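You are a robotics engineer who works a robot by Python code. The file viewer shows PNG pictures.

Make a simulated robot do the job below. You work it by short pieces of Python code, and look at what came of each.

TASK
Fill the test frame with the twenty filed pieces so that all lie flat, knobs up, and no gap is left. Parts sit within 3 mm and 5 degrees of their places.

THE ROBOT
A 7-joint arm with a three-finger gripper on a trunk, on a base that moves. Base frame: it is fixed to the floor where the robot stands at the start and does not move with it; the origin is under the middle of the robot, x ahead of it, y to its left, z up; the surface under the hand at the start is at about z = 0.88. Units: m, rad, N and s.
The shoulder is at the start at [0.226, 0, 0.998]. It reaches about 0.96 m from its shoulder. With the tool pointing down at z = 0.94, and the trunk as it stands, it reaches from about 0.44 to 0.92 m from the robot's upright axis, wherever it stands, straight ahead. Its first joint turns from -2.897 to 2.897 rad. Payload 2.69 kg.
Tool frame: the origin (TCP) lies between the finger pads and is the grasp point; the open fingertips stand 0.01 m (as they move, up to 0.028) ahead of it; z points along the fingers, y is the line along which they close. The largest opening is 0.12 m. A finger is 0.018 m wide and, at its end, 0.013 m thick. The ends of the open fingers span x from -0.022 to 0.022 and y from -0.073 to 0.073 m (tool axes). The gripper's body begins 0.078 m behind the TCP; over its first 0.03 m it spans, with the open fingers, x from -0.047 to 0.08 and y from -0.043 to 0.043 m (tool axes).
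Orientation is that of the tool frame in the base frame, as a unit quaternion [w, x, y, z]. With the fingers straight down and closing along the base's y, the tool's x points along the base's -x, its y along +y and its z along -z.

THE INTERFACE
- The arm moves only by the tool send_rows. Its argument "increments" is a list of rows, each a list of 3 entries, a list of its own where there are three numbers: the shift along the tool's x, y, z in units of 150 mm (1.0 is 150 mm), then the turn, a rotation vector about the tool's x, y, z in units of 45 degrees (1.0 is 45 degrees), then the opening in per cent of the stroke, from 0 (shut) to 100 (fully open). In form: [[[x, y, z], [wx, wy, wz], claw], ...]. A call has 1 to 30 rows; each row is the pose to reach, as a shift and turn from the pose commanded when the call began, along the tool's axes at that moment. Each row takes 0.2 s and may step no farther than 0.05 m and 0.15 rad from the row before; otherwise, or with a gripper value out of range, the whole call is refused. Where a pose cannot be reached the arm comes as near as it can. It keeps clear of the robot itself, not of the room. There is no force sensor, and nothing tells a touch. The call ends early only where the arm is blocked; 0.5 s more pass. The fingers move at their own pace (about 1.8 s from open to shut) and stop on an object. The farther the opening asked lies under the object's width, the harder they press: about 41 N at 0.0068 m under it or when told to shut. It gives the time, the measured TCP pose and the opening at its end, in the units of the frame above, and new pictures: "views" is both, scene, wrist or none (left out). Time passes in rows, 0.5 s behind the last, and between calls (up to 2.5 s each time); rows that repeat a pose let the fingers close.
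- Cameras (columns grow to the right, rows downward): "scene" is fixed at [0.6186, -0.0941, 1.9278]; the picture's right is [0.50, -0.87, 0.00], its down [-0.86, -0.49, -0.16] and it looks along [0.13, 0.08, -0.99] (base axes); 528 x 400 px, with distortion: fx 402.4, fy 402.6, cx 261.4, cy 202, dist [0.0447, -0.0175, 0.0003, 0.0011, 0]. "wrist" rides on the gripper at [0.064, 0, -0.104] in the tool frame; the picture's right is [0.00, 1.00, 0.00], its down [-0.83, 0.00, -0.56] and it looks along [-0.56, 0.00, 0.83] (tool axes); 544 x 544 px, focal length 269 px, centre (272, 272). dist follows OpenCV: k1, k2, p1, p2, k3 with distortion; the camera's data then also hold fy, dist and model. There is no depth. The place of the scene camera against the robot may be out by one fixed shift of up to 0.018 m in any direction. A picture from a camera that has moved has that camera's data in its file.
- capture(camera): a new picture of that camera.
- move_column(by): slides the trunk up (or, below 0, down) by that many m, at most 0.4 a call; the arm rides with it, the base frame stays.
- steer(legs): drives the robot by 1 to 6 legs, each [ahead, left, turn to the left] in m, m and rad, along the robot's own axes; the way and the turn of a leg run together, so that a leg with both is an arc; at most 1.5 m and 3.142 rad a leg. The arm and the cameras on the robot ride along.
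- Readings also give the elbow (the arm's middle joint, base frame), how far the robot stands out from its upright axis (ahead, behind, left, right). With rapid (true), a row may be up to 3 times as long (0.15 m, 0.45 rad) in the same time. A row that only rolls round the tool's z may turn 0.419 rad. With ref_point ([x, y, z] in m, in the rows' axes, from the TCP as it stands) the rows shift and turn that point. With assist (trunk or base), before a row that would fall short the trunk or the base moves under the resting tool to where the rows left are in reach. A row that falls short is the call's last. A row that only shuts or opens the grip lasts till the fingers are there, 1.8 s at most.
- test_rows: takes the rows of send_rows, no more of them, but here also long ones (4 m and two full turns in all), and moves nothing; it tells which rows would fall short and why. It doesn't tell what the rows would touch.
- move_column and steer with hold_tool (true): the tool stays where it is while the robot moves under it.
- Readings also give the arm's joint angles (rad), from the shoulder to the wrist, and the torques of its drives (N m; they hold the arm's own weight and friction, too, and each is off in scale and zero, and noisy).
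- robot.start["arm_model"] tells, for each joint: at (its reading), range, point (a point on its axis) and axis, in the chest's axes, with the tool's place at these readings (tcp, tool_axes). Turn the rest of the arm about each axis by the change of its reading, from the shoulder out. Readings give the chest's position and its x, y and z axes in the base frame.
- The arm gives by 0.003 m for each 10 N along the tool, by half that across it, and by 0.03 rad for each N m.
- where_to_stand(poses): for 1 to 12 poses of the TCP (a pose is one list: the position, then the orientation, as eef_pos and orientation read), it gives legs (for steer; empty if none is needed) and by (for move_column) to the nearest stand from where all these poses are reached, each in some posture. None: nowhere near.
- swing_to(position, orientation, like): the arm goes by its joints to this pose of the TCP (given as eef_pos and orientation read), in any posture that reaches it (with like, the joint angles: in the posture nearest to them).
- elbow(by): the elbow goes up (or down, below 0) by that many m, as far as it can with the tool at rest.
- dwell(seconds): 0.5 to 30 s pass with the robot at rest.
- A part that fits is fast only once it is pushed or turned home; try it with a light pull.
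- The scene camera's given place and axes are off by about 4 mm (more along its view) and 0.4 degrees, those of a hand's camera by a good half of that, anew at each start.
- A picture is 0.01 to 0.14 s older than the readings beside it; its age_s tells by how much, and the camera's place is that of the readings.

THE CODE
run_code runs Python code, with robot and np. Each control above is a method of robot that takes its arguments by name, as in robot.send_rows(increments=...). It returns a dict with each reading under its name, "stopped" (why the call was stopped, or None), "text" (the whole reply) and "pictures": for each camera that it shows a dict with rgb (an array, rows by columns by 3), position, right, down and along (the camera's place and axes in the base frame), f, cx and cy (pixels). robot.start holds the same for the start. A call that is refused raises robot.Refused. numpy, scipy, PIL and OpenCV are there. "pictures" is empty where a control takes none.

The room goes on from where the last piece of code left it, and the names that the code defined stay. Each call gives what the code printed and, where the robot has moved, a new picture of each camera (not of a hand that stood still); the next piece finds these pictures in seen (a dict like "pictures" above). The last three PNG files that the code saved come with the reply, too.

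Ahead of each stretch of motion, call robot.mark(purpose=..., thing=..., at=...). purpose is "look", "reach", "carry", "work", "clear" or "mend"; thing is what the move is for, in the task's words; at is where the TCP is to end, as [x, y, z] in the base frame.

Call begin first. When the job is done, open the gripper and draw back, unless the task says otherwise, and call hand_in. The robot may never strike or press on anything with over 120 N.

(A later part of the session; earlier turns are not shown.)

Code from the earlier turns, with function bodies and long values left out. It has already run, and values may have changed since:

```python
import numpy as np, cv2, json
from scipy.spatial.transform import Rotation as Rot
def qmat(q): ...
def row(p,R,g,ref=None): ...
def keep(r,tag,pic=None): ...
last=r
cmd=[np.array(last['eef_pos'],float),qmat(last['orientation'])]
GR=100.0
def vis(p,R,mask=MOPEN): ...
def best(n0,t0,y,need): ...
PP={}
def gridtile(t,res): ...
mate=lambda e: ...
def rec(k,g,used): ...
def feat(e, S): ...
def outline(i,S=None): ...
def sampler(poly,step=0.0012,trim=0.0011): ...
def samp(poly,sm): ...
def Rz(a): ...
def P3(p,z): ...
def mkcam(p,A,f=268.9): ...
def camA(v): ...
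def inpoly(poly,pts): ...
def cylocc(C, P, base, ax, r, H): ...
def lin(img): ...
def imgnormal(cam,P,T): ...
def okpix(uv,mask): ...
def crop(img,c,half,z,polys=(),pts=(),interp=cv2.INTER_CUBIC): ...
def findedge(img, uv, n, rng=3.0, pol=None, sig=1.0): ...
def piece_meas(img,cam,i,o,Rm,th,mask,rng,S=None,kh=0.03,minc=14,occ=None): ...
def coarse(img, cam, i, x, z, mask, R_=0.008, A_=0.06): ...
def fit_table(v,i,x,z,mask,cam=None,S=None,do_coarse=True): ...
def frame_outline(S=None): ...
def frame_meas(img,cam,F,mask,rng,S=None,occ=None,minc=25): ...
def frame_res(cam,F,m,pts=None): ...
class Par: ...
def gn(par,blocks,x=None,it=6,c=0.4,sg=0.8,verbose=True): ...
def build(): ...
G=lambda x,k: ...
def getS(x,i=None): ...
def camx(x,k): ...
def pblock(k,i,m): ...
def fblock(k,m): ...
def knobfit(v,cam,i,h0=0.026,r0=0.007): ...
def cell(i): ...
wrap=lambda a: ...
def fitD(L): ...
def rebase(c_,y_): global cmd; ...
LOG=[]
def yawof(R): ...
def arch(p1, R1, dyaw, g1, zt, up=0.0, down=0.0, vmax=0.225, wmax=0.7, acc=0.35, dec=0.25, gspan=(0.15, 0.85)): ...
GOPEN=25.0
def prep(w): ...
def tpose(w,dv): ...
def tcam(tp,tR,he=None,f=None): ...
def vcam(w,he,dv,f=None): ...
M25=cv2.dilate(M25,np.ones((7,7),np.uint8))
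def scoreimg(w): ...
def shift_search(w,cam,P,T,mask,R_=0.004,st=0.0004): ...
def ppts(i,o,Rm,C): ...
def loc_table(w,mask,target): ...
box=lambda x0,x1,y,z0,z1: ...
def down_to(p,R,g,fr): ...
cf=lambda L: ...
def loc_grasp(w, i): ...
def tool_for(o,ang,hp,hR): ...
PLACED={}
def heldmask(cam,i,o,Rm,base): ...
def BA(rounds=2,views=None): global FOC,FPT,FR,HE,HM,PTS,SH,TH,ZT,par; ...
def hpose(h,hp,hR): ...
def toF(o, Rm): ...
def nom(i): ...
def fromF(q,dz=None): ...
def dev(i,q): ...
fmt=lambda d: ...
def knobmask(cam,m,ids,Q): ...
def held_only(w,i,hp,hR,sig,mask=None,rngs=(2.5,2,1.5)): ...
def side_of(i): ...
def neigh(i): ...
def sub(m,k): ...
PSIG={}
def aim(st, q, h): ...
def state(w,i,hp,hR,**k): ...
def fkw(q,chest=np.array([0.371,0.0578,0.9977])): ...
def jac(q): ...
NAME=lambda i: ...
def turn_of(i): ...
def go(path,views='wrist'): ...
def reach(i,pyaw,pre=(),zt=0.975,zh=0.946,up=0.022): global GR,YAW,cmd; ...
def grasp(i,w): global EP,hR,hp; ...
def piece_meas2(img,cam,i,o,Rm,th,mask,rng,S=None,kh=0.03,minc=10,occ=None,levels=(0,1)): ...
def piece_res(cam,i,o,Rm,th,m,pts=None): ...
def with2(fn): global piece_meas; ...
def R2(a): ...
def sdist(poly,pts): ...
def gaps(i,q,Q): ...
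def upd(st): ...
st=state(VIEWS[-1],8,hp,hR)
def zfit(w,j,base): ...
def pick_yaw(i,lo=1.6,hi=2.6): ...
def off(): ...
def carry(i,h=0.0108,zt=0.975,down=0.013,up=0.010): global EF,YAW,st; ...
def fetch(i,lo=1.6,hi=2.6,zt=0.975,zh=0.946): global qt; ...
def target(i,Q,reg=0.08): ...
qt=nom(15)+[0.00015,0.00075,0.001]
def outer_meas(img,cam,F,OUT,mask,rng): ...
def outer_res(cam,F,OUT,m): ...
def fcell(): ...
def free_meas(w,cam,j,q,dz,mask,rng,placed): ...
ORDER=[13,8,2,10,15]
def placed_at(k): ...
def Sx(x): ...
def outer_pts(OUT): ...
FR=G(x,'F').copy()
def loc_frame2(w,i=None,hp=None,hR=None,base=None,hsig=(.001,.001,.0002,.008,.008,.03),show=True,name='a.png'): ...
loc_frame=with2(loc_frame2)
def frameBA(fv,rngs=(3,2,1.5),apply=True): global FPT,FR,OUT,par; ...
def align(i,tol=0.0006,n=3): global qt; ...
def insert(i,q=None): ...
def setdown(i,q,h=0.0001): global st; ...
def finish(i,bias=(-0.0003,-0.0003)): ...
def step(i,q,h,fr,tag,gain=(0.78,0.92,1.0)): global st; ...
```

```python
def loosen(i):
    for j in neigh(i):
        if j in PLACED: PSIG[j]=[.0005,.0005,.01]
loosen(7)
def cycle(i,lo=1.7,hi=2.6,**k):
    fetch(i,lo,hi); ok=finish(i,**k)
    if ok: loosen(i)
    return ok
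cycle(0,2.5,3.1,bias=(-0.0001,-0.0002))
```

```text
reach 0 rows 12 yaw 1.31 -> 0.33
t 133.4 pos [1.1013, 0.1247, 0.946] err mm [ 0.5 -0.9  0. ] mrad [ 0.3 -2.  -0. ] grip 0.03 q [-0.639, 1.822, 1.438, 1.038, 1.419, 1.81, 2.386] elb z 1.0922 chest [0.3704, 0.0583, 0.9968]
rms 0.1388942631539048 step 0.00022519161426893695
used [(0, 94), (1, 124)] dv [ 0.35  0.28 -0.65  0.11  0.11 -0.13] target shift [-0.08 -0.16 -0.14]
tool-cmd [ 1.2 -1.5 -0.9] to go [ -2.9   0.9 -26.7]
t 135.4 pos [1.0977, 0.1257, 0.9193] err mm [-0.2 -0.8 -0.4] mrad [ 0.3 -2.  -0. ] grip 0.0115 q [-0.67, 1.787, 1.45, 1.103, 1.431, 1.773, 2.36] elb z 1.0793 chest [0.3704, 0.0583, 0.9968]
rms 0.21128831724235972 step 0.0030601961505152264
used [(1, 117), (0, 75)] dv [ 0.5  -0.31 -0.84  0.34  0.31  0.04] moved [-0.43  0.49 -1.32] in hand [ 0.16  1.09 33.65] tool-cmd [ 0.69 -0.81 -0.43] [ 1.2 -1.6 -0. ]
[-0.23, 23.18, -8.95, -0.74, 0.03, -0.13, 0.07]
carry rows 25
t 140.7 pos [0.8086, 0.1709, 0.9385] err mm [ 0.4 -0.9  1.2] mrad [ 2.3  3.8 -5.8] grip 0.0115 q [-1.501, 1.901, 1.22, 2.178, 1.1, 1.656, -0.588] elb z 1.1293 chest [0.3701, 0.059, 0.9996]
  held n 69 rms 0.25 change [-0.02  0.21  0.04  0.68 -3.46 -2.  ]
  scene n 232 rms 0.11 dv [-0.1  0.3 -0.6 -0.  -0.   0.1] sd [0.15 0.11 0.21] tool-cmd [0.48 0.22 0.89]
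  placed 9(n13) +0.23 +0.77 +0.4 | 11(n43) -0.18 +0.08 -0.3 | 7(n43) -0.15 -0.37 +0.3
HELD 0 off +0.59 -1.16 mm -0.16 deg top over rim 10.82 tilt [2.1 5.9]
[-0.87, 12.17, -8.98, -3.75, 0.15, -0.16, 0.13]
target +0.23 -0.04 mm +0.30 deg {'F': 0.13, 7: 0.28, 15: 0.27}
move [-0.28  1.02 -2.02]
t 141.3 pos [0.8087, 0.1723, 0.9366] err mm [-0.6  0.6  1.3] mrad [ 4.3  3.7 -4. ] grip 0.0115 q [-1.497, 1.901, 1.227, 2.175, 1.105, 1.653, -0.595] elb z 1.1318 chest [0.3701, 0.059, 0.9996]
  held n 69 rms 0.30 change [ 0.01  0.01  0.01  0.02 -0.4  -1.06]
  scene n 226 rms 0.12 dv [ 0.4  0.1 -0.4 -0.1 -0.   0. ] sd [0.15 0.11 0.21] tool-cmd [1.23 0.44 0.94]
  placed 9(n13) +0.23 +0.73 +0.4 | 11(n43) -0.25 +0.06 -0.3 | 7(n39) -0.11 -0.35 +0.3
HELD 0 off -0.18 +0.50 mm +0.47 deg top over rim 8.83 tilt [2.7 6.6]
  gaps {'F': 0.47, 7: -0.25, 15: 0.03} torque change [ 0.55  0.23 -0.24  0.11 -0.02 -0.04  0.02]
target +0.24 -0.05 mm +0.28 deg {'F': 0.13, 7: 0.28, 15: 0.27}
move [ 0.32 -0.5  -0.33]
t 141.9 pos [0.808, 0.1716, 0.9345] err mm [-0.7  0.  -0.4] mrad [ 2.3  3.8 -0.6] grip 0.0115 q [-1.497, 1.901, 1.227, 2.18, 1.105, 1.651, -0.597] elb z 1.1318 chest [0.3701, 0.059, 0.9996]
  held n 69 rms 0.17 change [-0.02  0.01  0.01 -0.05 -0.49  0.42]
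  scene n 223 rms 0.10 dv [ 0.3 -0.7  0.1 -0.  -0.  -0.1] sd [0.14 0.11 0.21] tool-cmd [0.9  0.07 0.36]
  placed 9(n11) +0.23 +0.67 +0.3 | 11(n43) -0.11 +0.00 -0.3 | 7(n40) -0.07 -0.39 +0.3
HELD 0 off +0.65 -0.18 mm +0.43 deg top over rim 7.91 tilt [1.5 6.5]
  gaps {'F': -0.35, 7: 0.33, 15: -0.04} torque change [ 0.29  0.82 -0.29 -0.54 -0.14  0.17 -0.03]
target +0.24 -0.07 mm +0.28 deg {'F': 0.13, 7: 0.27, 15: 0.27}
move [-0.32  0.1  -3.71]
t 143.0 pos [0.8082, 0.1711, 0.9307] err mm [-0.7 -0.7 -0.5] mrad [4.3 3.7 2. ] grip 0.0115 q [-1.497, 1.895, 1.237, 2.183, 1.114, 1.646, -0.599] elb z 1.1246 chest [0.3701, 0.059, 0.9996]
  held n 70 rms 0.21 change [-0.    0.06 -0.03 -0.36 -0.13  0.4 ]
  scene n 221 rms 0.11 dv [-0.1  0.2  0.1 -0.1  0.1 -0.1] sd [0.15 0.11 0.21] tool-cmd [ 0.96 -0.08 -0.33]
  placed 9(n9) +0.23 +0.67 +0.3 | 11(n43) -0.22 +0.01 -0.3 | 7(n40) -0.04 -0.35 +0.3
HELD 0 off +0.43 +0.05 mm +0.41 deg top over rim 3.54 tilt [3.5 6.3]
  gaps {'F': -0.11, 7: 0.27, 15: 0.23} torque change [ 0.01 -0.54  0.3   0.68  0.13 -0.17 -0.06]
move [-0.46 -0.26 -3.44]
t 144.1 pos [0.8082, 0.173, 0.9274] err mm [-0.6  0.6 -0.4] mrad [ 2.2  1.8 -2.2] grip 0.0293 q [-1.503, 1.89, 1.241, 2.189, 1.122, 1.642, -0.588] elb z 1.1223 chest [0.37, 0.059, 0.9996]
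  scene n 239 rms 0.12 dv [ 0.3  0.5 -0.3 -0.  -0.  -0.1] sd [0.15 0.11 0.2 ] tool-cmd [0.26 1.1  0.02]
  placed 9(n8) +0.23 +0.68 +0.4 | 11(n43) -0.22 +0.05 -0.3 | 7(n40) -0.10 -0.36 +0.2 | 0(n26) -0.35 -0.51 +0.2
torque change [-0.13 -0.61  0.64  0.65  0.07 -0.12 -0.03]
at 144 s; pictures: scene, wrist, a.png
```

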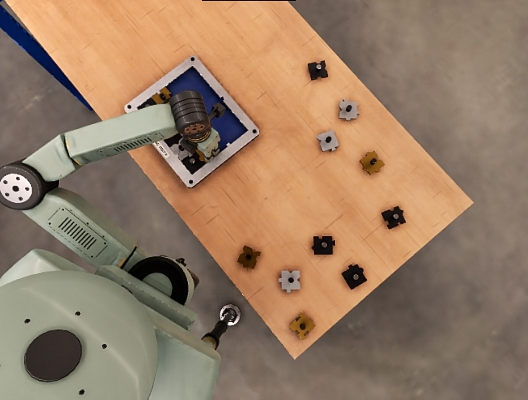

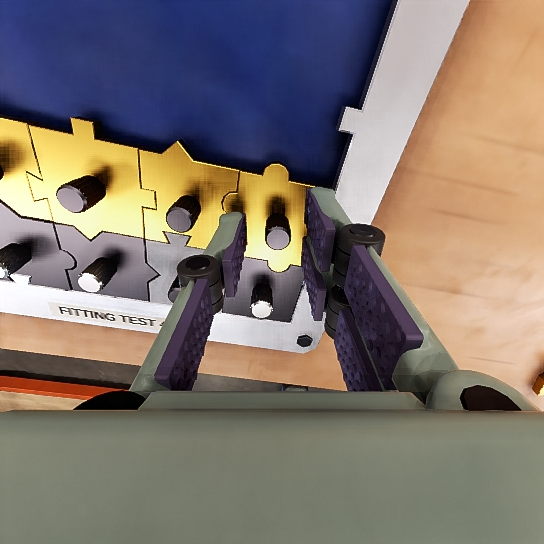

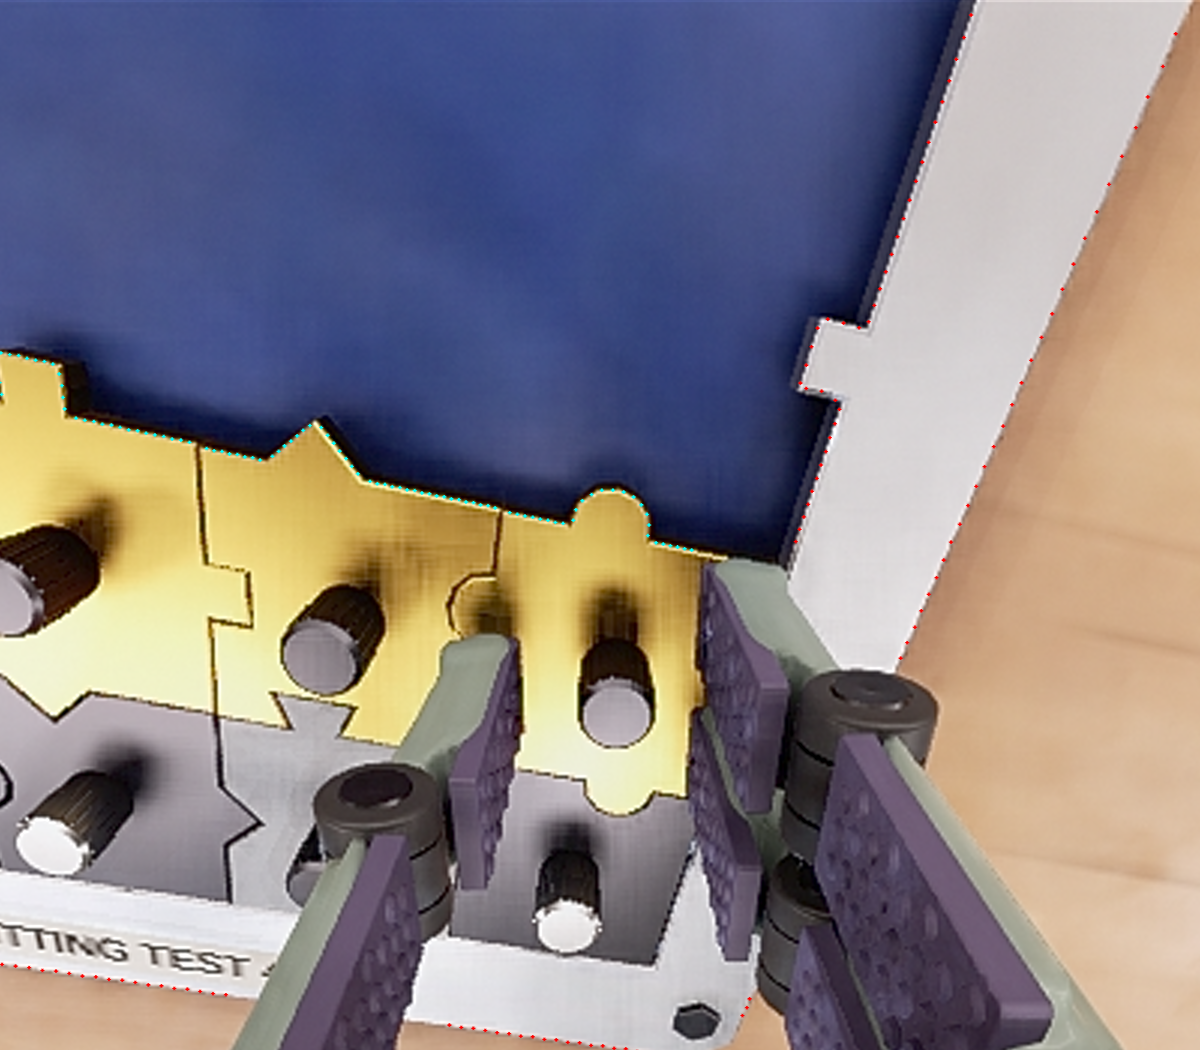

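```python
cycle(14,1.4,1.85,bias=(-0.0001,-0.0003))
```

```text
reach 14 rows 14 yaw 2.98 -> 3.98
t 147.4 pos [0.742, -0.2149, 0.9459] err mm [-0.9  0.3 -0.1] mrad [ 2.8  3.4 -2.6] grip 0.0293 q [-0.354, 1.97, 1.281, 2.072, 1.077, 1.618, -2.616] elb z 1.1495 chest [0.3704, 0.0585, 1.0004]
rms 0.16518989777563237 step 0.000104462245062607
used [(14, 97), (17, 52), (18, 142)] dv [-0.87  0.11 -0.34  0.04  0.09 -0.07] target shift [ 0.18  0.01 -0.03]
tool-cmd [-0.1  1.2 -0.9] to go [  0.3  -2.2 -26.6]
t 149.3 pos [0.7431, -0.217, 0.9178] err mm [-0.1  0.5 -2. ] mrad [ 2.8  3.5 -4.4] grip 0.012 q [-0.346, 1.948, 1.335, 2.103, 1.122, 1.573, -2.628] elb z 1.1398 chest [0.3704, 0.0585, 1.0004]
rms 0.20114895252129242 step 0.00014211747037899306
used [(17, 37), (18, 139), (14, 103)] dv [-0.83 -0.05  0.02  0.03  0.38 -0.04] moved [ 0.02  0.32 10.72] in hand [ 0.77  0.97 32.92] tool-cmd [-0.45  0.98 -1.21] [ 3.9  4.1 -5.1]
[-0.32, 13.04, -9.15, -3.75, 0.12, -0.1, 0.07]
carry rows 25
t 154.6 pos [0.9223, 0.3327, 0.9364] err mm [-0.  -1.4 -0.1] mrad [ 1.5  1.4 -3.7] grip 0.012 q [-1.365, 1.817, 1.368, 1.581, 1.319, 1.766, 1.388] elb z 1.0951 chest [0.3701, 0.0586, 0.9983]
  held n 123 rms 0.29 change [ 0.08  0.18  0.    1.4  -0.87  3.09]
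  scene n 214 rms 0.14 dv [ 0.5  1.   0.3  0.  -0.3  0. ] sd [0.11 0.13 0.15] tool-cmd [ 1.39 -0.6   0.37]
  placed 9(n39) +0.26 +0.65 +0.3 | 11(n24) -0.26 +0.03 -0.3
HELD 14 off +0.97 +0.61 mm -0.41 deg top over rim 10.31 tilt [0.7 6.7]
[-0.76, 18.99, -10.64, -1.78, 0.13, -0.15, 0.03]
target +0.13 +0.41 mm -0.01 deg {5: 0.36, 'F': 0.61}
move [-0.66 -0.19 -1.51]
t 155.3 pos [0.9228, 0.3339, 0.9359] err mm [ 0.4 -0.9  0.9] mrad [ 2.8 -0.1 -3.5] grip 0.012 q [-1.365, 1.817, 1.37, 1.583, 1.319, 1.765, 1.379] elb z 1.0951 chest [0.3701, 0.0586, 0.9983]
  held n 124 rms 0.25 change [ 0.   -0.03  0.01  0.3  -0.08 -0.32]
  scene n 214 rms 0.16 dv [ 0.3  0.   0.3  0.  -0.1  0.2] sd [0.11 0.12 0.15] tool-cmd [ 1.37 -1.22  1.01]
  placed 9(n39) +0.20 +0.60 +0.3 | 11(n24) -0.28 -0.06 -0.3
HELD 14 off +0.88 +0.68 mm +0.09 deg top over rim 9.43 tilt [1.4 5.5]
  gaps {5: -0.49, 'F': 1.33} torque change [ 0.6   0.15  0.11  0.21  0.   -0.06  0.09]
target +0.13 +0.41 mm -0.01 deg {5: 0.36, 'F': 0.61}
move [-0.58 -0.25 -0.93]
t 155.6 pos [0.9221, 0.3349, 0.9353] err mm [-0.3 -0.6  1.2] mrad [ 2.8 -0.1 -1.8] grip 0.012 q [-1.367, 1.815, 1.37, 1.583, 1.321, 1.765, 1.381] elb z 1.0916 chest [0.3701, 0.0587, 0.9983]
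  held n 122 rms 0.27 change [-0.01  0.03 -0.    0.19 -0.08  0.41]
  scene n 214 rms 0.16 dv [ 0.7  0.2  0.1 -0.  -0.2  0.1] sd [0.11 0.12 0.14] tool-cmd [ 0.97 -0.95  0.95]
  placed 9(n40) +0.21 +0.62 +0.3 | 11(n23) -0.25 -0.03 -0.3
HELD 14 off +0.18 -0.08 mm +0.08 deg top over rim 8.44 tilt [1.7 5.8]
  gaps {5: 0.02, 'F': 0.63} torque change [-0.31 -0.18 -0.19 -0.2  -0.08  0.02  0.02]
target +0.13 +0.41 mm -0.01 deg {5: 0.36, 'F': 0.61}
move [-0.03  0.45 -4.24]
t 156.8 pos [0.9243, 0.3339, 0.9308] err mm [ 1.5 -1.4  1. ] mrad [ 2.8 -0.1 -0.3] grip 0.012 q [-1.363, 1.81, 1.377, 1.583, 1.326, 1.759, 1.379] elb z 1.0918 chest [0.3701, 0.0586, 0.9983]
  held n 123 rms 0.33 change [-0.04  0.11 -0.03 -0.1   0.25  3.3 ]
  scene n 209 rms 0.15 dv [ 0.1  0.6 -0.2 -0.  -0.2  0.2] sd [0.11 0.12 0.14] tool-cmd [ 2.07 -0.97  1.1 ]
  placed 9(n40) +0.24 +0.61 +0.3 | 11(n22) -0.25 -0.06 -0.3
HELD 14 off -0.28 +1.29 mm -0.14 deg top over rim 4.37 tilt [2.8 5.8]
  gaps {5: -0.41, 'F': 0.14} torque change [ 0.13  0.39 -0.07 -0.49  0.04  0.05 -0.07]
move [ 0.22 -1.47 -4.27]
t 157.9 pos [0.9227, 0.3344, 0.9273] err mm [ 1.4 -1.2  1.7] mrad [ 2.8 -0.1 -4.2] grip 0.0301 q [-1.368, 1.805, 1.381, 1.593, 1.332, 1.752, 1.377] elb z 1.0897 chest [0.37, 0.0586, 0.9983]
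  scene n 277 rms 0.16 dv [ 0.   0.3 -0.2  0.  -0.2  0.2] sd [0.11 0.12 0.14] tool-cmd [ 2.17 -0.94  1.1 ]
  placed 9(n35) +0.21 +0.61 +0.3 | 11(n21) -0.27 -0.07 -0.3 | 14(n76) -0.35 +0.24 -0.0
torque change [ 0.12 -0.03  0.52  0.04  0.    0.09 -0.05]
at 158 s; pictures: scene, wrist, a.png
```

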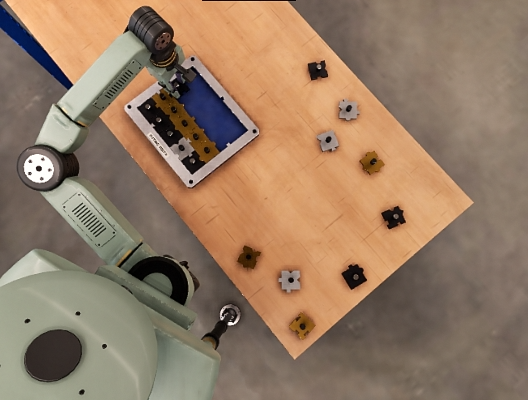

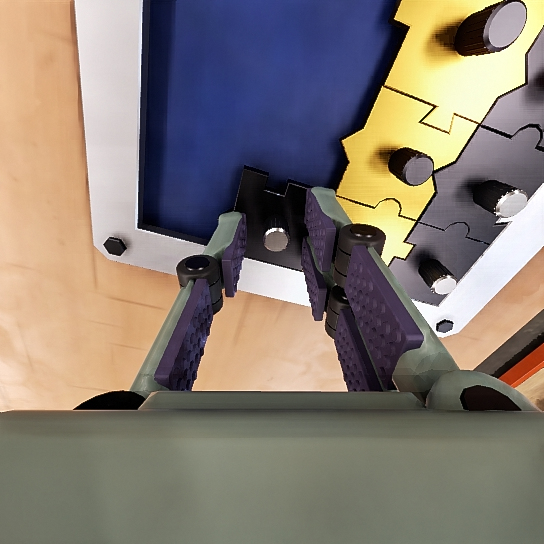

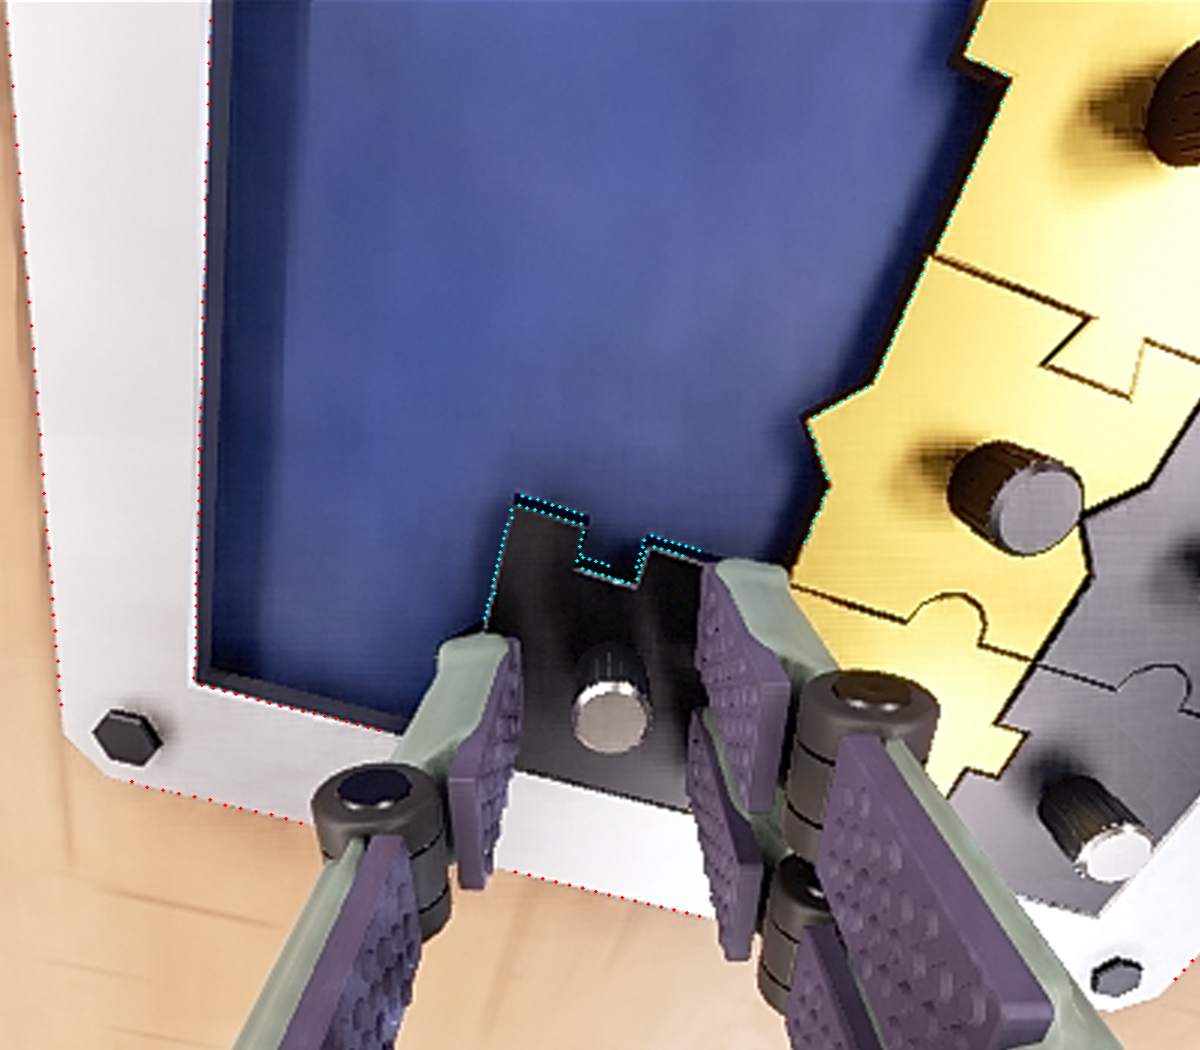

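```python
def finish(i,bias=(-0.0003,-0.0003),tol=0.0008):
    if not align(i,tol): print('NOT ALIGNED'); return False
    if not insert(i): print('NOT ENTERED'); return False
    setdown(i,nom(i)+0.3*dev(i,qt)+[bias[0],bias[1],0]); return True
cycle(18,1.2,1.45)
```

```text
reach 18 rows 20 yaw 1.50 -> 3.66
t 162.2 pos [0.6236, -0.1858, 0.9448] err mm [-0.4 -0.2 -1.2] mrad [ 4.4 -0.9 -1.7] grip 0.0301 q [-0.311, 1.944, 1.093, 2.356, 0.974, 1.62, -2.665] elb z 1.1431 chest [0.3709, 0.0583, 0.9981]
rms 0.20099593148898126 step 0.0043340819598351055
used [(16, 152), (17, 77), (18, 96), (19, 94)] dv [-1.09  0.53 -0.62 -0.22 -0.25  0.43] target shift [ 0.04  0.01 -2.49]
tool-cmd [-1.4  1.4 -1.2] to go [  1.3  -1.5 -26.3]
t 164.4 pos [0.6254, -0.1867, 0.9197] err mm [ 0.1  0.4 -0.4] mrad [ 4.4 -0.9 -3.6] grip 0.0111 q [-0.309, 1.927, 1.159, 2.389, 1.031, 1.576, -2.67] elb z 1.1382 chest [0.3708, 0.0583, 0.9977]
rms 0.23199452089490177 step 0.002329186999823586
used [(16, 90), (17, 48), (19, 82), (18, 84)] dv [-0.93 -0.05 -0.49  0.03 -0.35  0.2 ] moved [ 0.76 -0.78  4.28] in hand [-0.14  1.49 33.82] tool-cmd [-0.46  1.08 -0.59] [ 5.4 -1.  -2.2]
[-0.24, 10.74, -7.55, -4.58, 0.15, -0.15, 0.14]
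carry rows 24
t 169.5 pos [0.9068, 0.288, 0.9376] err mm [ 1.4 -0.7 -0.1] mrad [ 0.6 -4.4  0.3] grip 0.0111 q [-1.388, 1.843, 1.346, 1.724, 1.267, 1.742, 1.557] elb z 1.1036 chest [0.371, 0.0584, 0.9977]
  held n 84 rms 0.24 change [ 0.08 -0.29 -0.03  2.46 -2.32  5.2 ]
  scene n 261 rms 0.15 dv [ 0.2  0.3  0.8  0.1 -0.1 -0.1] sd [0.11 0.13 0.13] tool-cmd [ 1.72 -0.58  1.03]
  placed 11(n43) -0.23 -0.08 -0.4 | 7(n15) -0.10 -0.45 +0.3
HELD 18 off -0.00 +0.88 mm -0.27 deg top over rim 11.24 tilt [ 8.3 -1.6]
[-0.41, 17.48, -10.61, -2.19, 0.07, -0.18, 0.02]
target -0.02 +0.60 mm +0.41 deg {9: 0.35, 14: 0.24}
move [-0.02 -0.26 -2.44]
t 170.1 pos [0.905, 0.287, 0.9362] err mm [-0.2 -1.8  1. ] mrad [ 3.9 -2.2 -2.7] grip 0.0111 q [-1.389, 1.84, 1.349, 1.731, 1.269, 1.737, 1.546] elb z 1.1017 chest [0.3709, 0.0584, 0.9977]
  held n 84 rms 0.21 change [-0.04  0.01 -0.01  0.34 -0.13 -1.13]
  scene n 260 rms 0.14 dv [ 0.7 -0.1  0.1 -0.3 -0.3  0.1] sd [0.11 0.13 0.13] tool-cmd [ 1.12 -1.17  0.94]
  placed 11(n42) -0.09 -0.07 -0.4 | 7(n15) -0.11 -0.48 +0.3
HELD 18 off +0.65 +0.25 mm +0.31 deg top over rim 8.71 tilt [10.1 -1.3]
  gaps {9: -0.33, 14: 0.3} torque change [ 0.1  -0.19  0.3  -0.06  0.06 -0.03  0.05]
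target -0.02 +0.60 mm +0.41 deg {9: 0.35, 14: 0.24}
move [-0.52  0.32 -4.51]
t 171.4 pos [0.9075, 0.2904, 0.9316] err mm [1.8 1.2 0.9] mrad [ 1.1 -1.6 -4.6] grip 0.0111 q [-1.386, 1.833, 1.358, 1.73, 1.278, 1.731, 1.548] elb z 1.0981 chest [0.3708, 0.0583, 0.9977]
  held n 84 rms 0.22 change [ 0.02  0.05 -0.04  0.35  0.02  0.51]
  scene n 248 rms 0.15 dv [-0.1 -0.5 -0.4 -0.2 -0.3 -0.1] sd [0.11 0.12 0.13] tool-cmd [ 2.45 -0.5   0.09]
  placed 11(n43) -0.20 -0.11 -0.4 | 7(n13) -0.15 -0.50 +0.4
HELD 18 off -0.87 +1.51 mm +0.26 deg top over rim 3.39 tilt [ 7.5 -1. ]
  gaps {9: 0.45, 14: -0.74} torque change [-0.01  0.42 -0.5  -0.43  0.16  0.   -0.03]
move [ 0.56 -1.63 -3.29]
t 172.5 pos [0.9064, 0.2899, 0.9271] err mm [ 2.4  0.6 -0.3] mrad [ 3.4 -4.9 -2.2] grip 0.0296 q [-1.393, 1.829, 1.36, 1.74, 1.281, 1.726, 1.546] elb z 1.0983 chest [0.3708, 0.0583, 0.9978]
  scene n 304 rms 0.12 dv [ 0.  -0.4  0.3 -0.1 -0.1 -0. ] sd [0.11 0.13 0.12] tool-cmd [ 2.23 -0.11  0.46]
  placed 11(n43) -0.14 -0.09 -0.4 | 7(n12) -0.14 -0.45 +0.3 | 14(n9) -0.36 +0.33 -0.1 | 18(n48) -0.42 +0.07 -0.0
torque change [ 0.11 -0.05  0.2   0.03 -0.1   0.12  0.02]
at 173 s; pictures: scene, wrist, a.png
```

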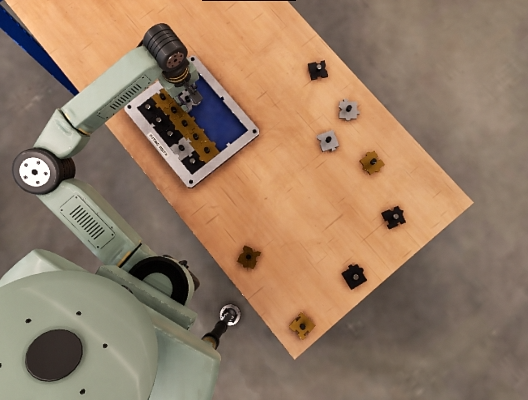

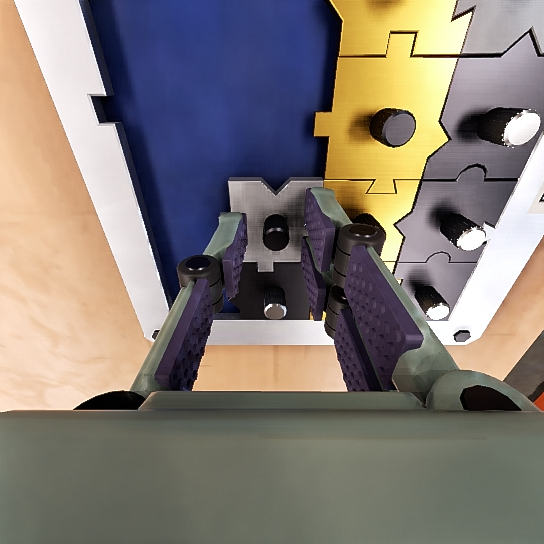

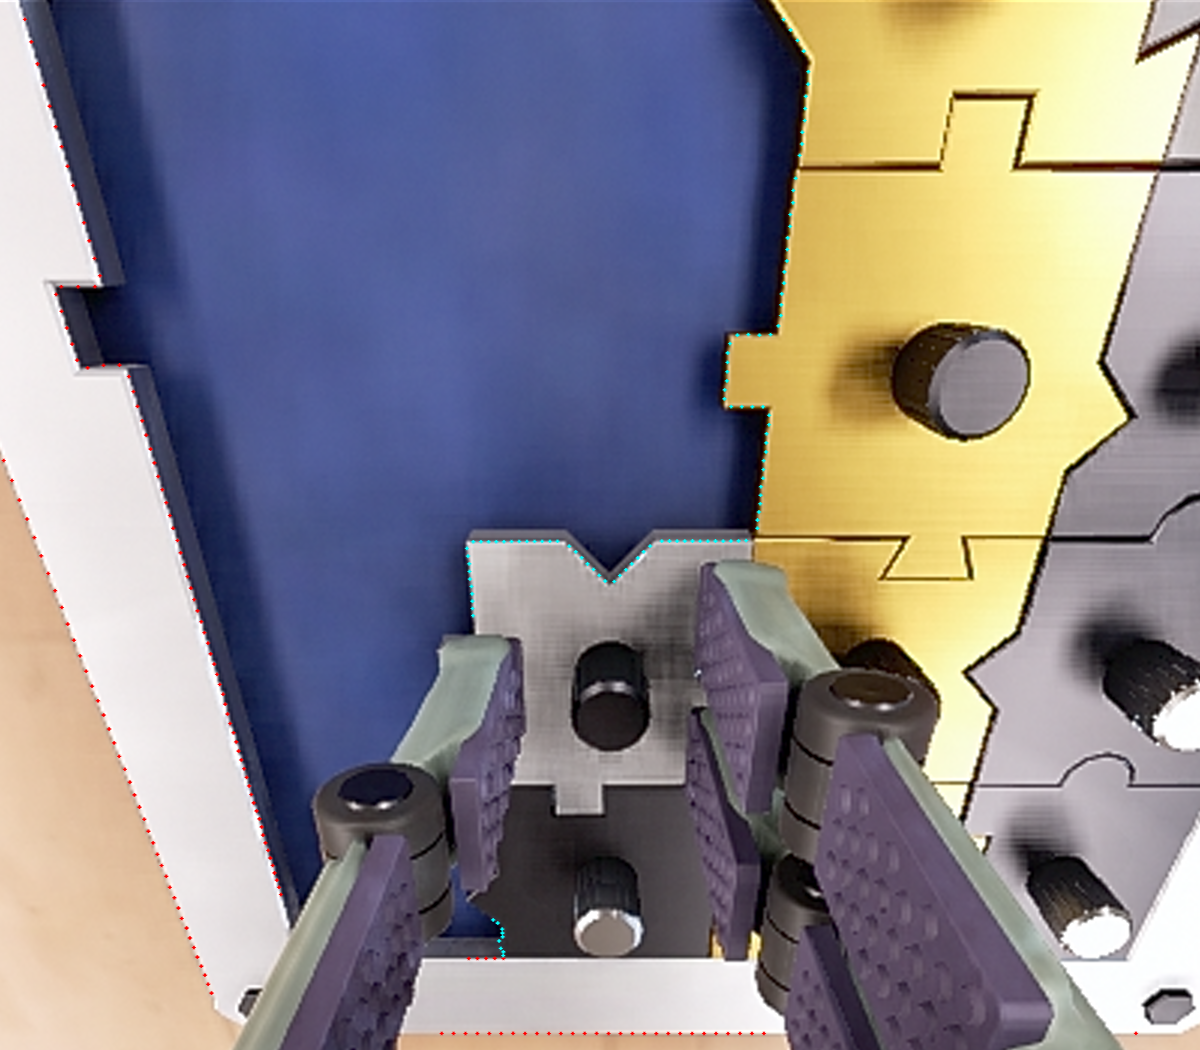

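```python
cycle(6,1.3,1.8,bias=(-0.0002,-0.0002))
```

```text
reach 6 rows 27 yaw 1.19 -> 4.36
TEST would fall short: row 26, 27 (row 26: joint 7 at its end (1 is at the shoulder); short by 0.002 m and 0.942 rad; another posture of the arm reaches the last pose; with assist the robot looks for a place from which the rows are in reach)
Traceback (most recent call last):
  File "code52", line 7, in cycle
    fetch(i,lo,hi); ok=finish(i,**k)
    ~~~~~^^^^^^^^^
  File "code39", line 16, in fetch
    w=reach(i,pick_yaw(i,lo,hi),zt=zt,zh=zh); w=grasp(i,w); w=carry(i,zt=zt); upd(st); qt=target(i,PLACED)
  File "code32", line 23, in reach
    r=go(path); YAW=y1
  File "code32", line 10, in go
    if not t.startswith('every'): print('TEST',t); raise RuntimeError('out of reach')
                                                   ^^^^^^^^^^^^^^^^^^^^^^^^^^^^^^^^^^
RuntimeError: out of reach
at 173 s; pictures: scene, wrist
```

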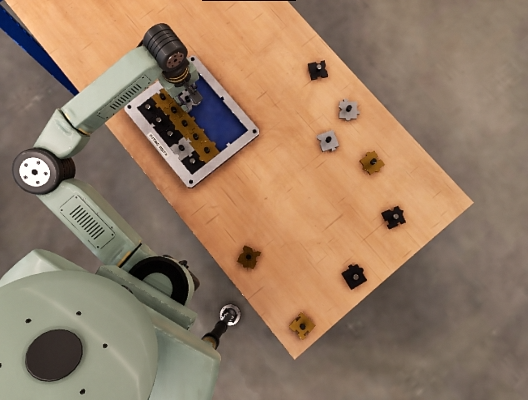

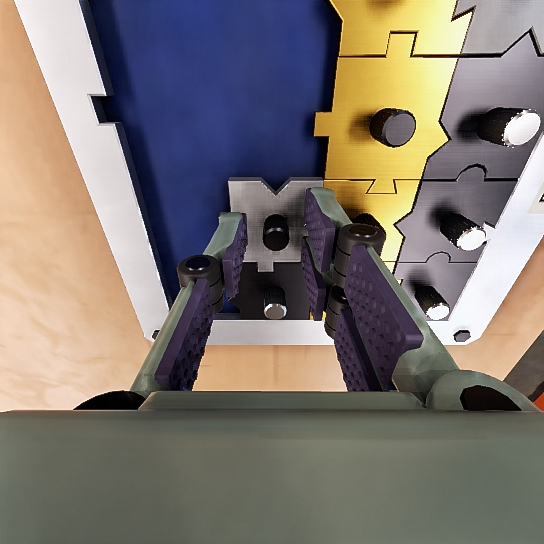

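```python
TOFF={6:2*np.pi}
def turn_of(i): return wrap(FR[2]+nom(i)[2]-PP[i][2])+TOFF.get(i,0)
row1=row
def rows_of(poses):
    rows=[row1(p,R,g) for p,R,g in poses]; prev=np.zeros(3)
    for r_ in rows:
        w=np.array(r_[1])*np.pi/4; n=np.linalg.norm(w)
        if n>2:
            alt=w*(1-2*np.pi/n)
            if np.linalg.norm(alt-prev)<np.linalg.norm(w-prev): w=alt
        r_[1]=[float(a) for a in w/(np.pi/4)]; prev=w
    return rows
def send(poses,views='none',test=False,**kw):
    global cmd,GR,last
    rows=rows_of(poses)
    if test: return robot.test_rows(increments=rows)['text']
    r=robot.send_rows(increments=rows,views=views,**kw); last=r
    if r['stopped'] is None: cmd=[np.array(poses[-1][0],float),poses[-1][1]]; GR=poses[-1][2]
    else: print('STOPPED',r['stopped'],r['text'])
    e=np.array(r['eef_pos'])-cmd[0]; er=Rot.from_matrix(qmat(r['orientation'])@cmd[1].T).as_rotvec()
    LOG.append((cmd[0].copy(),cmd[1].copy(),e,er,r['joint angles'],r['joint torques'],r['chest position']))
    print('t %.1f'%r['time_s'],r['eef_pos'],'err',np.round(e*1e3,1),np.round(er*1e3,1),'grip',r['grip_width'],'q7',r['joint angles'][6])
    return r
cycle(6,2.6,3.0,bias=(-0.0002,-0.0002))
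```

```text
reach 6 rows 17 yaw 1.19 -> -0.23
t 176.3 [1.0029, -0.228, 0.9447] err [-1.  -0.2 -1.3] [ 3.5 -4.4 -0.1] grip 0.0296 q7 2.255
rms 0.16779697479790884 step 0.007402264853205951
used [(3, 132), (4, 115), (6, 94), (12, 60)] dv [-0.52 -1.11 -0.83 -0.26  0.3  -0.12] target shift [-0.03  0.12 -1.08]
tool-cmd [-0.9 -1.5 -1.9] to go [ -0.1   2.3 -25.7]
t 178.3 [1.0041, -0.225, 0.9197] err [ 0.3  0.5 -1. ] [ 1.5 -4.2 -0.1] grip 0.012 q7 2.243
rms 0.15538079726201412 step 0.0027602173964197457
used [(3, 137), (4, 85), (12, 25), (6, 87)] dv [-0.73 -0.94  0.07 -0.08  0.01  0.02] moved [0.14 0.46 2.86] in hand [ 0.91  1.06 33.77] tool-cmd [-0.06 -1.14 -1.32] [ 1.5 -3.1 -0.9]
[-0.69, 21.42, -9.79, -1.44, 0.09, -0.13, 0.06]
carry rows 29
t 184.5 [0.8865, 0.2463, 0.9376] err [-0.1  0.7  0.2] [ 2.1  1.8 -4.8] grip 0.012 q7 -0.34
  held n 78 rms 0.22 change [-0.06  0.17  0.04  1.49 -2.16 -1.86]
  scene n 465 rms 0.16 dv [-0.3 -0.8 -0.  -0.4 -0.4 -0.5] sd [0.06 0.1  0.07] tool-cmd [0.99 0.05 0.34]
  placed 0(n36) -0.40 -0.55 +0.2 | 14(n67) +0.04 +0.25 -0.1 | 18(n43) -0.42 +0.01 +0.1
HELD 6 off -0.23 -0.43 mm -0.25 deg top over rim 10.27 tilt [5.1 3.1]
[0.09, 15.73, -10.24, -2.99, 0.15, -0.22, 0.04]
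target +0.10 +0.24 mm -0.10 deg {18: 0.62, 11: 0.41}
move [ 0.25  0.61 -6.07]
t 185.7 [0.8883, 0.2446, 0.9315] err [ 1.2 -0.5  0.2] [ 2.3  3.8 -1.5] grip 0.012 q7 -0.353
  held n 77 rms 0.22 change [-0.06 -0.04  0.04  0.05 -0.1  -0.09]
  scene n 429 rms 0.17 dv [-0.5 -0.2  0.1 -0.7 -0.4 -0.3] sd [0.06 0.1  0.07] tool-cmd [ 1.32 -0.54  0.6 ]
  placed 0(n32) -0.43 -0.53 +0.3 | 14(n63) +0.08 +0.22 -0.1 | 18(n43) -0.37 -0.01 +0.1
HELD 6 off +0.41 +0.59 mm +0.25 deg top over rim 4.43 tilt [5.6 4.7]
  gaps {18: 0.64, 11: -0.04} torque change [-0.47 -0.05 -0.07  0.04 -0.04  0.01  0.01]
move [-0.58 -0.72 -4.33]
t 186.8 [0.8875, 0.2451, 0.9285] err [ 0.9 -0.8  1.5] [ 4.1  1.7 -4.5] grip 0.03 q7 -0.344
  scene n 421 rms 0.16 dv [-0.5 -0.1 -0.5 -0.6 -0.3 -0.7] sd [0.06 0.1  0.07] tool-cmd [ 1.26 -0.49  1.83]
  placed 0(n26) -0.42 -0.51 +0.2 | 14(n62) +0.10 +0.18 -0.1 | 18(n43) -0.36 -0.04 +0.1 | 6(n27) -0.05 -0.42 +0.2
torque change [-0.32  0.24  0.48 -0.09 -0.12  0.1   0.03]
at 187 s; pictures: scene, wrist, a.png
```

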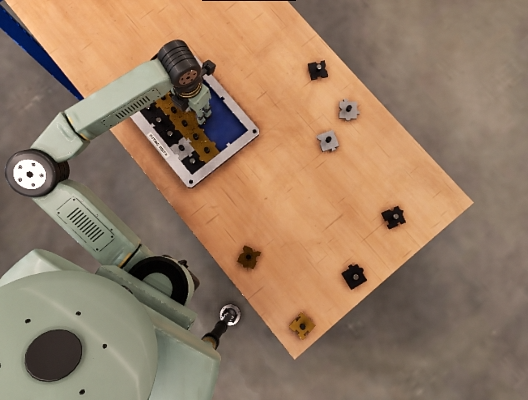

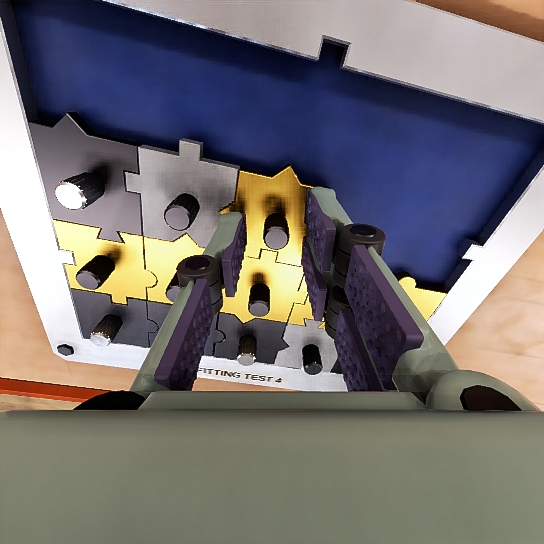

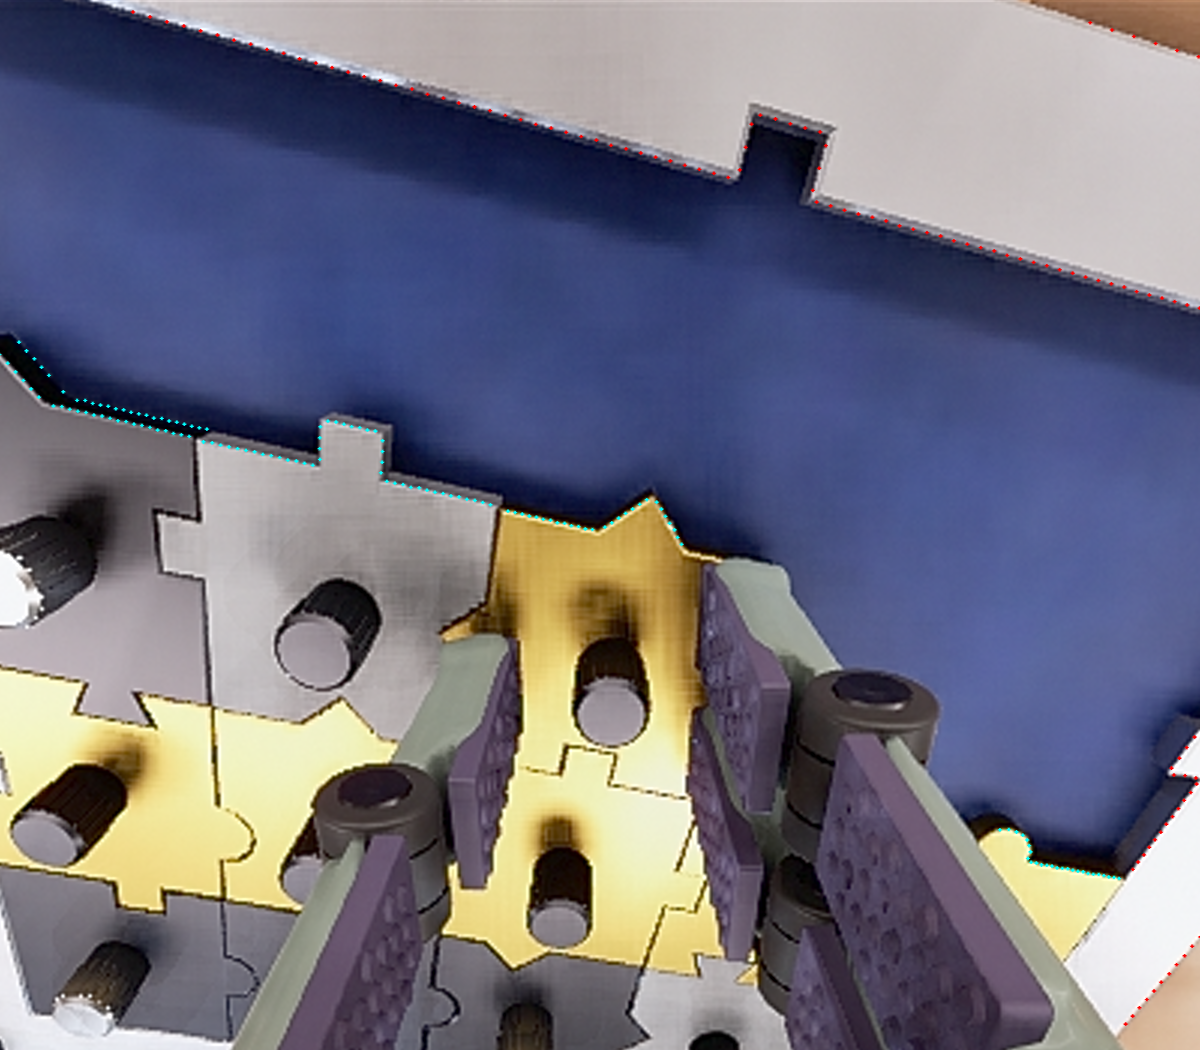

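```python
cycle(4,1.3,1.8,bias=(-0.0001,0.0))
```

```text
reach 4 rows 16 yaw 3.00 -> 1.45
t 190.4 [1.0, -0.093, 0.9465] err [0.  0.3 0.5] [ 7.  -1.8 -0.5] grip 0.03 q7 0.665
rms 0.15290130186473047 step 0.0001512042657625856
used [(3, 157), (4, 112)] dv [-0.1   0.04 -0.33 -0.1   0.49 -0.1 ] target shift [-0.12 -0.13 -1.26]
tool-cmd [ 0.1 -0.6 -0.1] to go [ -1.2  -0.2 -27.4]
t 192.2 [0.9971, -0.0928, 0.9181] err [-1.7  0.7 -0.9] [ 5.5 -3.2 -0.5] grip 0.0117 q7 0.646
rms 0.21581346803424167 step 0.0012899847276597826
used [(3, 149), (4, 96)] dv [-0.32 -0.25  0.18 -0.18  0.13 -0.02] moved [-0.53 -0.06  9.85] in hand [ 0.52  1.08 32.85] tool-cmd [-0.4  -0.24 -0.45] [ 6.1 -2.5 -0.1]
[-0.44, 19.36, -10.21, -1.95, 0.02, -0.1, 0.08]
carry rows 17
t 195.9 [0.9683, 0.3165, 0.9377] err [ 1.3 -1.4  1. ] [ 2.5  3.1 -1.1] grip 0.0117 q7 1.098
  held n 92 rms 0.31 change [ 0.09 -0.29 -0.05 -0.37  2.31 -1.17]
  scene n 209 rms 0.12 dv [ 0.   0.3  0.3 -0.1 -0.2  0. ] sd [0.11 0.21 0.22] tool-cmd [ 1.44 -0.4   1.32]
  placed 18(n43) -0.08 +0.07 +0.1 | 6(n61) -0.20 -0.40 -0.1
HELD 4 off +0.05 +0.56 mm +0.01 deg top over rim 11.59 tilt [-6.4  0.9]
[-0.51, 20.47, -10.47, -2.03, 0.13, -0.16, 0.06]
target +0.14 +0.20 mm -0.04 deg {14: 0.41, 'F': 0.27}
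move [ 0.07 -0.33 -2.79]
t 196.7 [0.9667, 0.3197, 0.9357] err [0.  1.7 1.8] [ 2.5  3.1 -0.2] grip 0.0117 q7 1.098
  held n 92 rms 0.23 change [ 0.01  0.04 -0.03  0.04  0.31  0.5 ]
  scene n 204 rms 0.16 dv [ 0.8 -0.7 -0.3 -0.1 -0.4  0.1] sd [0.11 0.21 0.22] tool-cmd [2.31 0.29 0.83]
  placed 18(n43) -0.20 -0.01 +0.2 | 6(n59) -0.30 -0.51 -0.2
HELD 4 off -0.78 +0.80 mm -0.03 deg top over rim 8.33 tilt [-7.2 -0.1]
  gaps {14: 0.2, 'F': -0.43} torque change [-0.17  0.07 -0.1   0.42 -0.11  0.04  0.01]
target +0.14 +0.20 mm -0.04 deg {14: 0.41, 'F': 0.27}
move [ 0.72 -0.55  0.17]
t 197.2 [0.965, 0.3175, 0.9352] err [-0.9  0.   1.1] [ 2.5  3.1 -0. ] grip 0.0117 q7 1.094
  held n 92 rms 0.29 change [ 0.02 -0.01 -0.03  0.04  0.31 -0.49]
  scene n 206 rms 0.11 dv [ 1.3 -0.5  0.1 -0.  -0.2  0.2] sd [0.11 0.21 0.21] tool-cmd [1.83 0.03 1.09]
  placed 18(n42) -0.18 +0.04 +0.2 | 6(n60) -0.28 -0.46 -0.2
HELD 4 off +0.35 -0.07 mm +0.01 deg top over rim 8.80 tilt [-7.5 -0.9]
  gaps {14: 0.05, 'F': 0.55} torque change [ 0.07  0.57 -0.15  0.1   0.02  0.06 -0.01]
target +0.14 +0.20 mm -0.04 deg {14: 0.41, 'F': 0.27}
move [-0.17  0.25 -4.6 ]
t 198.3 [0.9671, 0.318, 0.93] err [0.9 0.5 0.5] [ 2.5  3.1 -2.1] grip 0.0117 q7 1.093
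  held n 93 rms 0.14 change [-0.09  0.12 -0.03  0.01 -0.13 -0.75]
  scene n 199 rms 0.11 dv [ 0.3 -0.9  0.2 -0.  -0.1  0.2] sd [0.11 0.21 0.21] tool-cmd [ 2.3 -0.6  0.9]
  placed 18(n42) -0.19 +0.06 +0.0 | 6(n58) -0.33 -0.48 -0.2
HELD 4 off +0.59 +0.68 mm -0.02 deg top over rim 4.03 tilt [-7.2 -0.2]
  gaps {14: 0.43, 'F': -0.2} torque change [ 0.4  -0.8   0.05 -0.01  0.06 -0.22 -0.01]
move [-0.65 -0.61 -3.93]
t 199.4 [0.9665, 0.318, 0.9262] err [ 0.7 -0.4  0.6] [ 2.5  3.1 -2.3] grip 0.0296 q7 1.093
  scene n 230 rms 0.13 dv [ 0.9 -0.1  0.1  0.  -0.2  0.1] sd [0.1  0.19 0.2 ] tool-cmd [ 2.27 -0.66  1.03]
  placed 18(n38) -0.13 +0.01 +0.1 | 6(n53) -0.29 -0.48 -0.2 | 4(n30) -0.31 -0.19 -0.0
torque change [-0.04 -1.64  0.69  0.18  0.09 -0.1  -0.01]
at 199 s; pictures: scene, wrist, a.png
```

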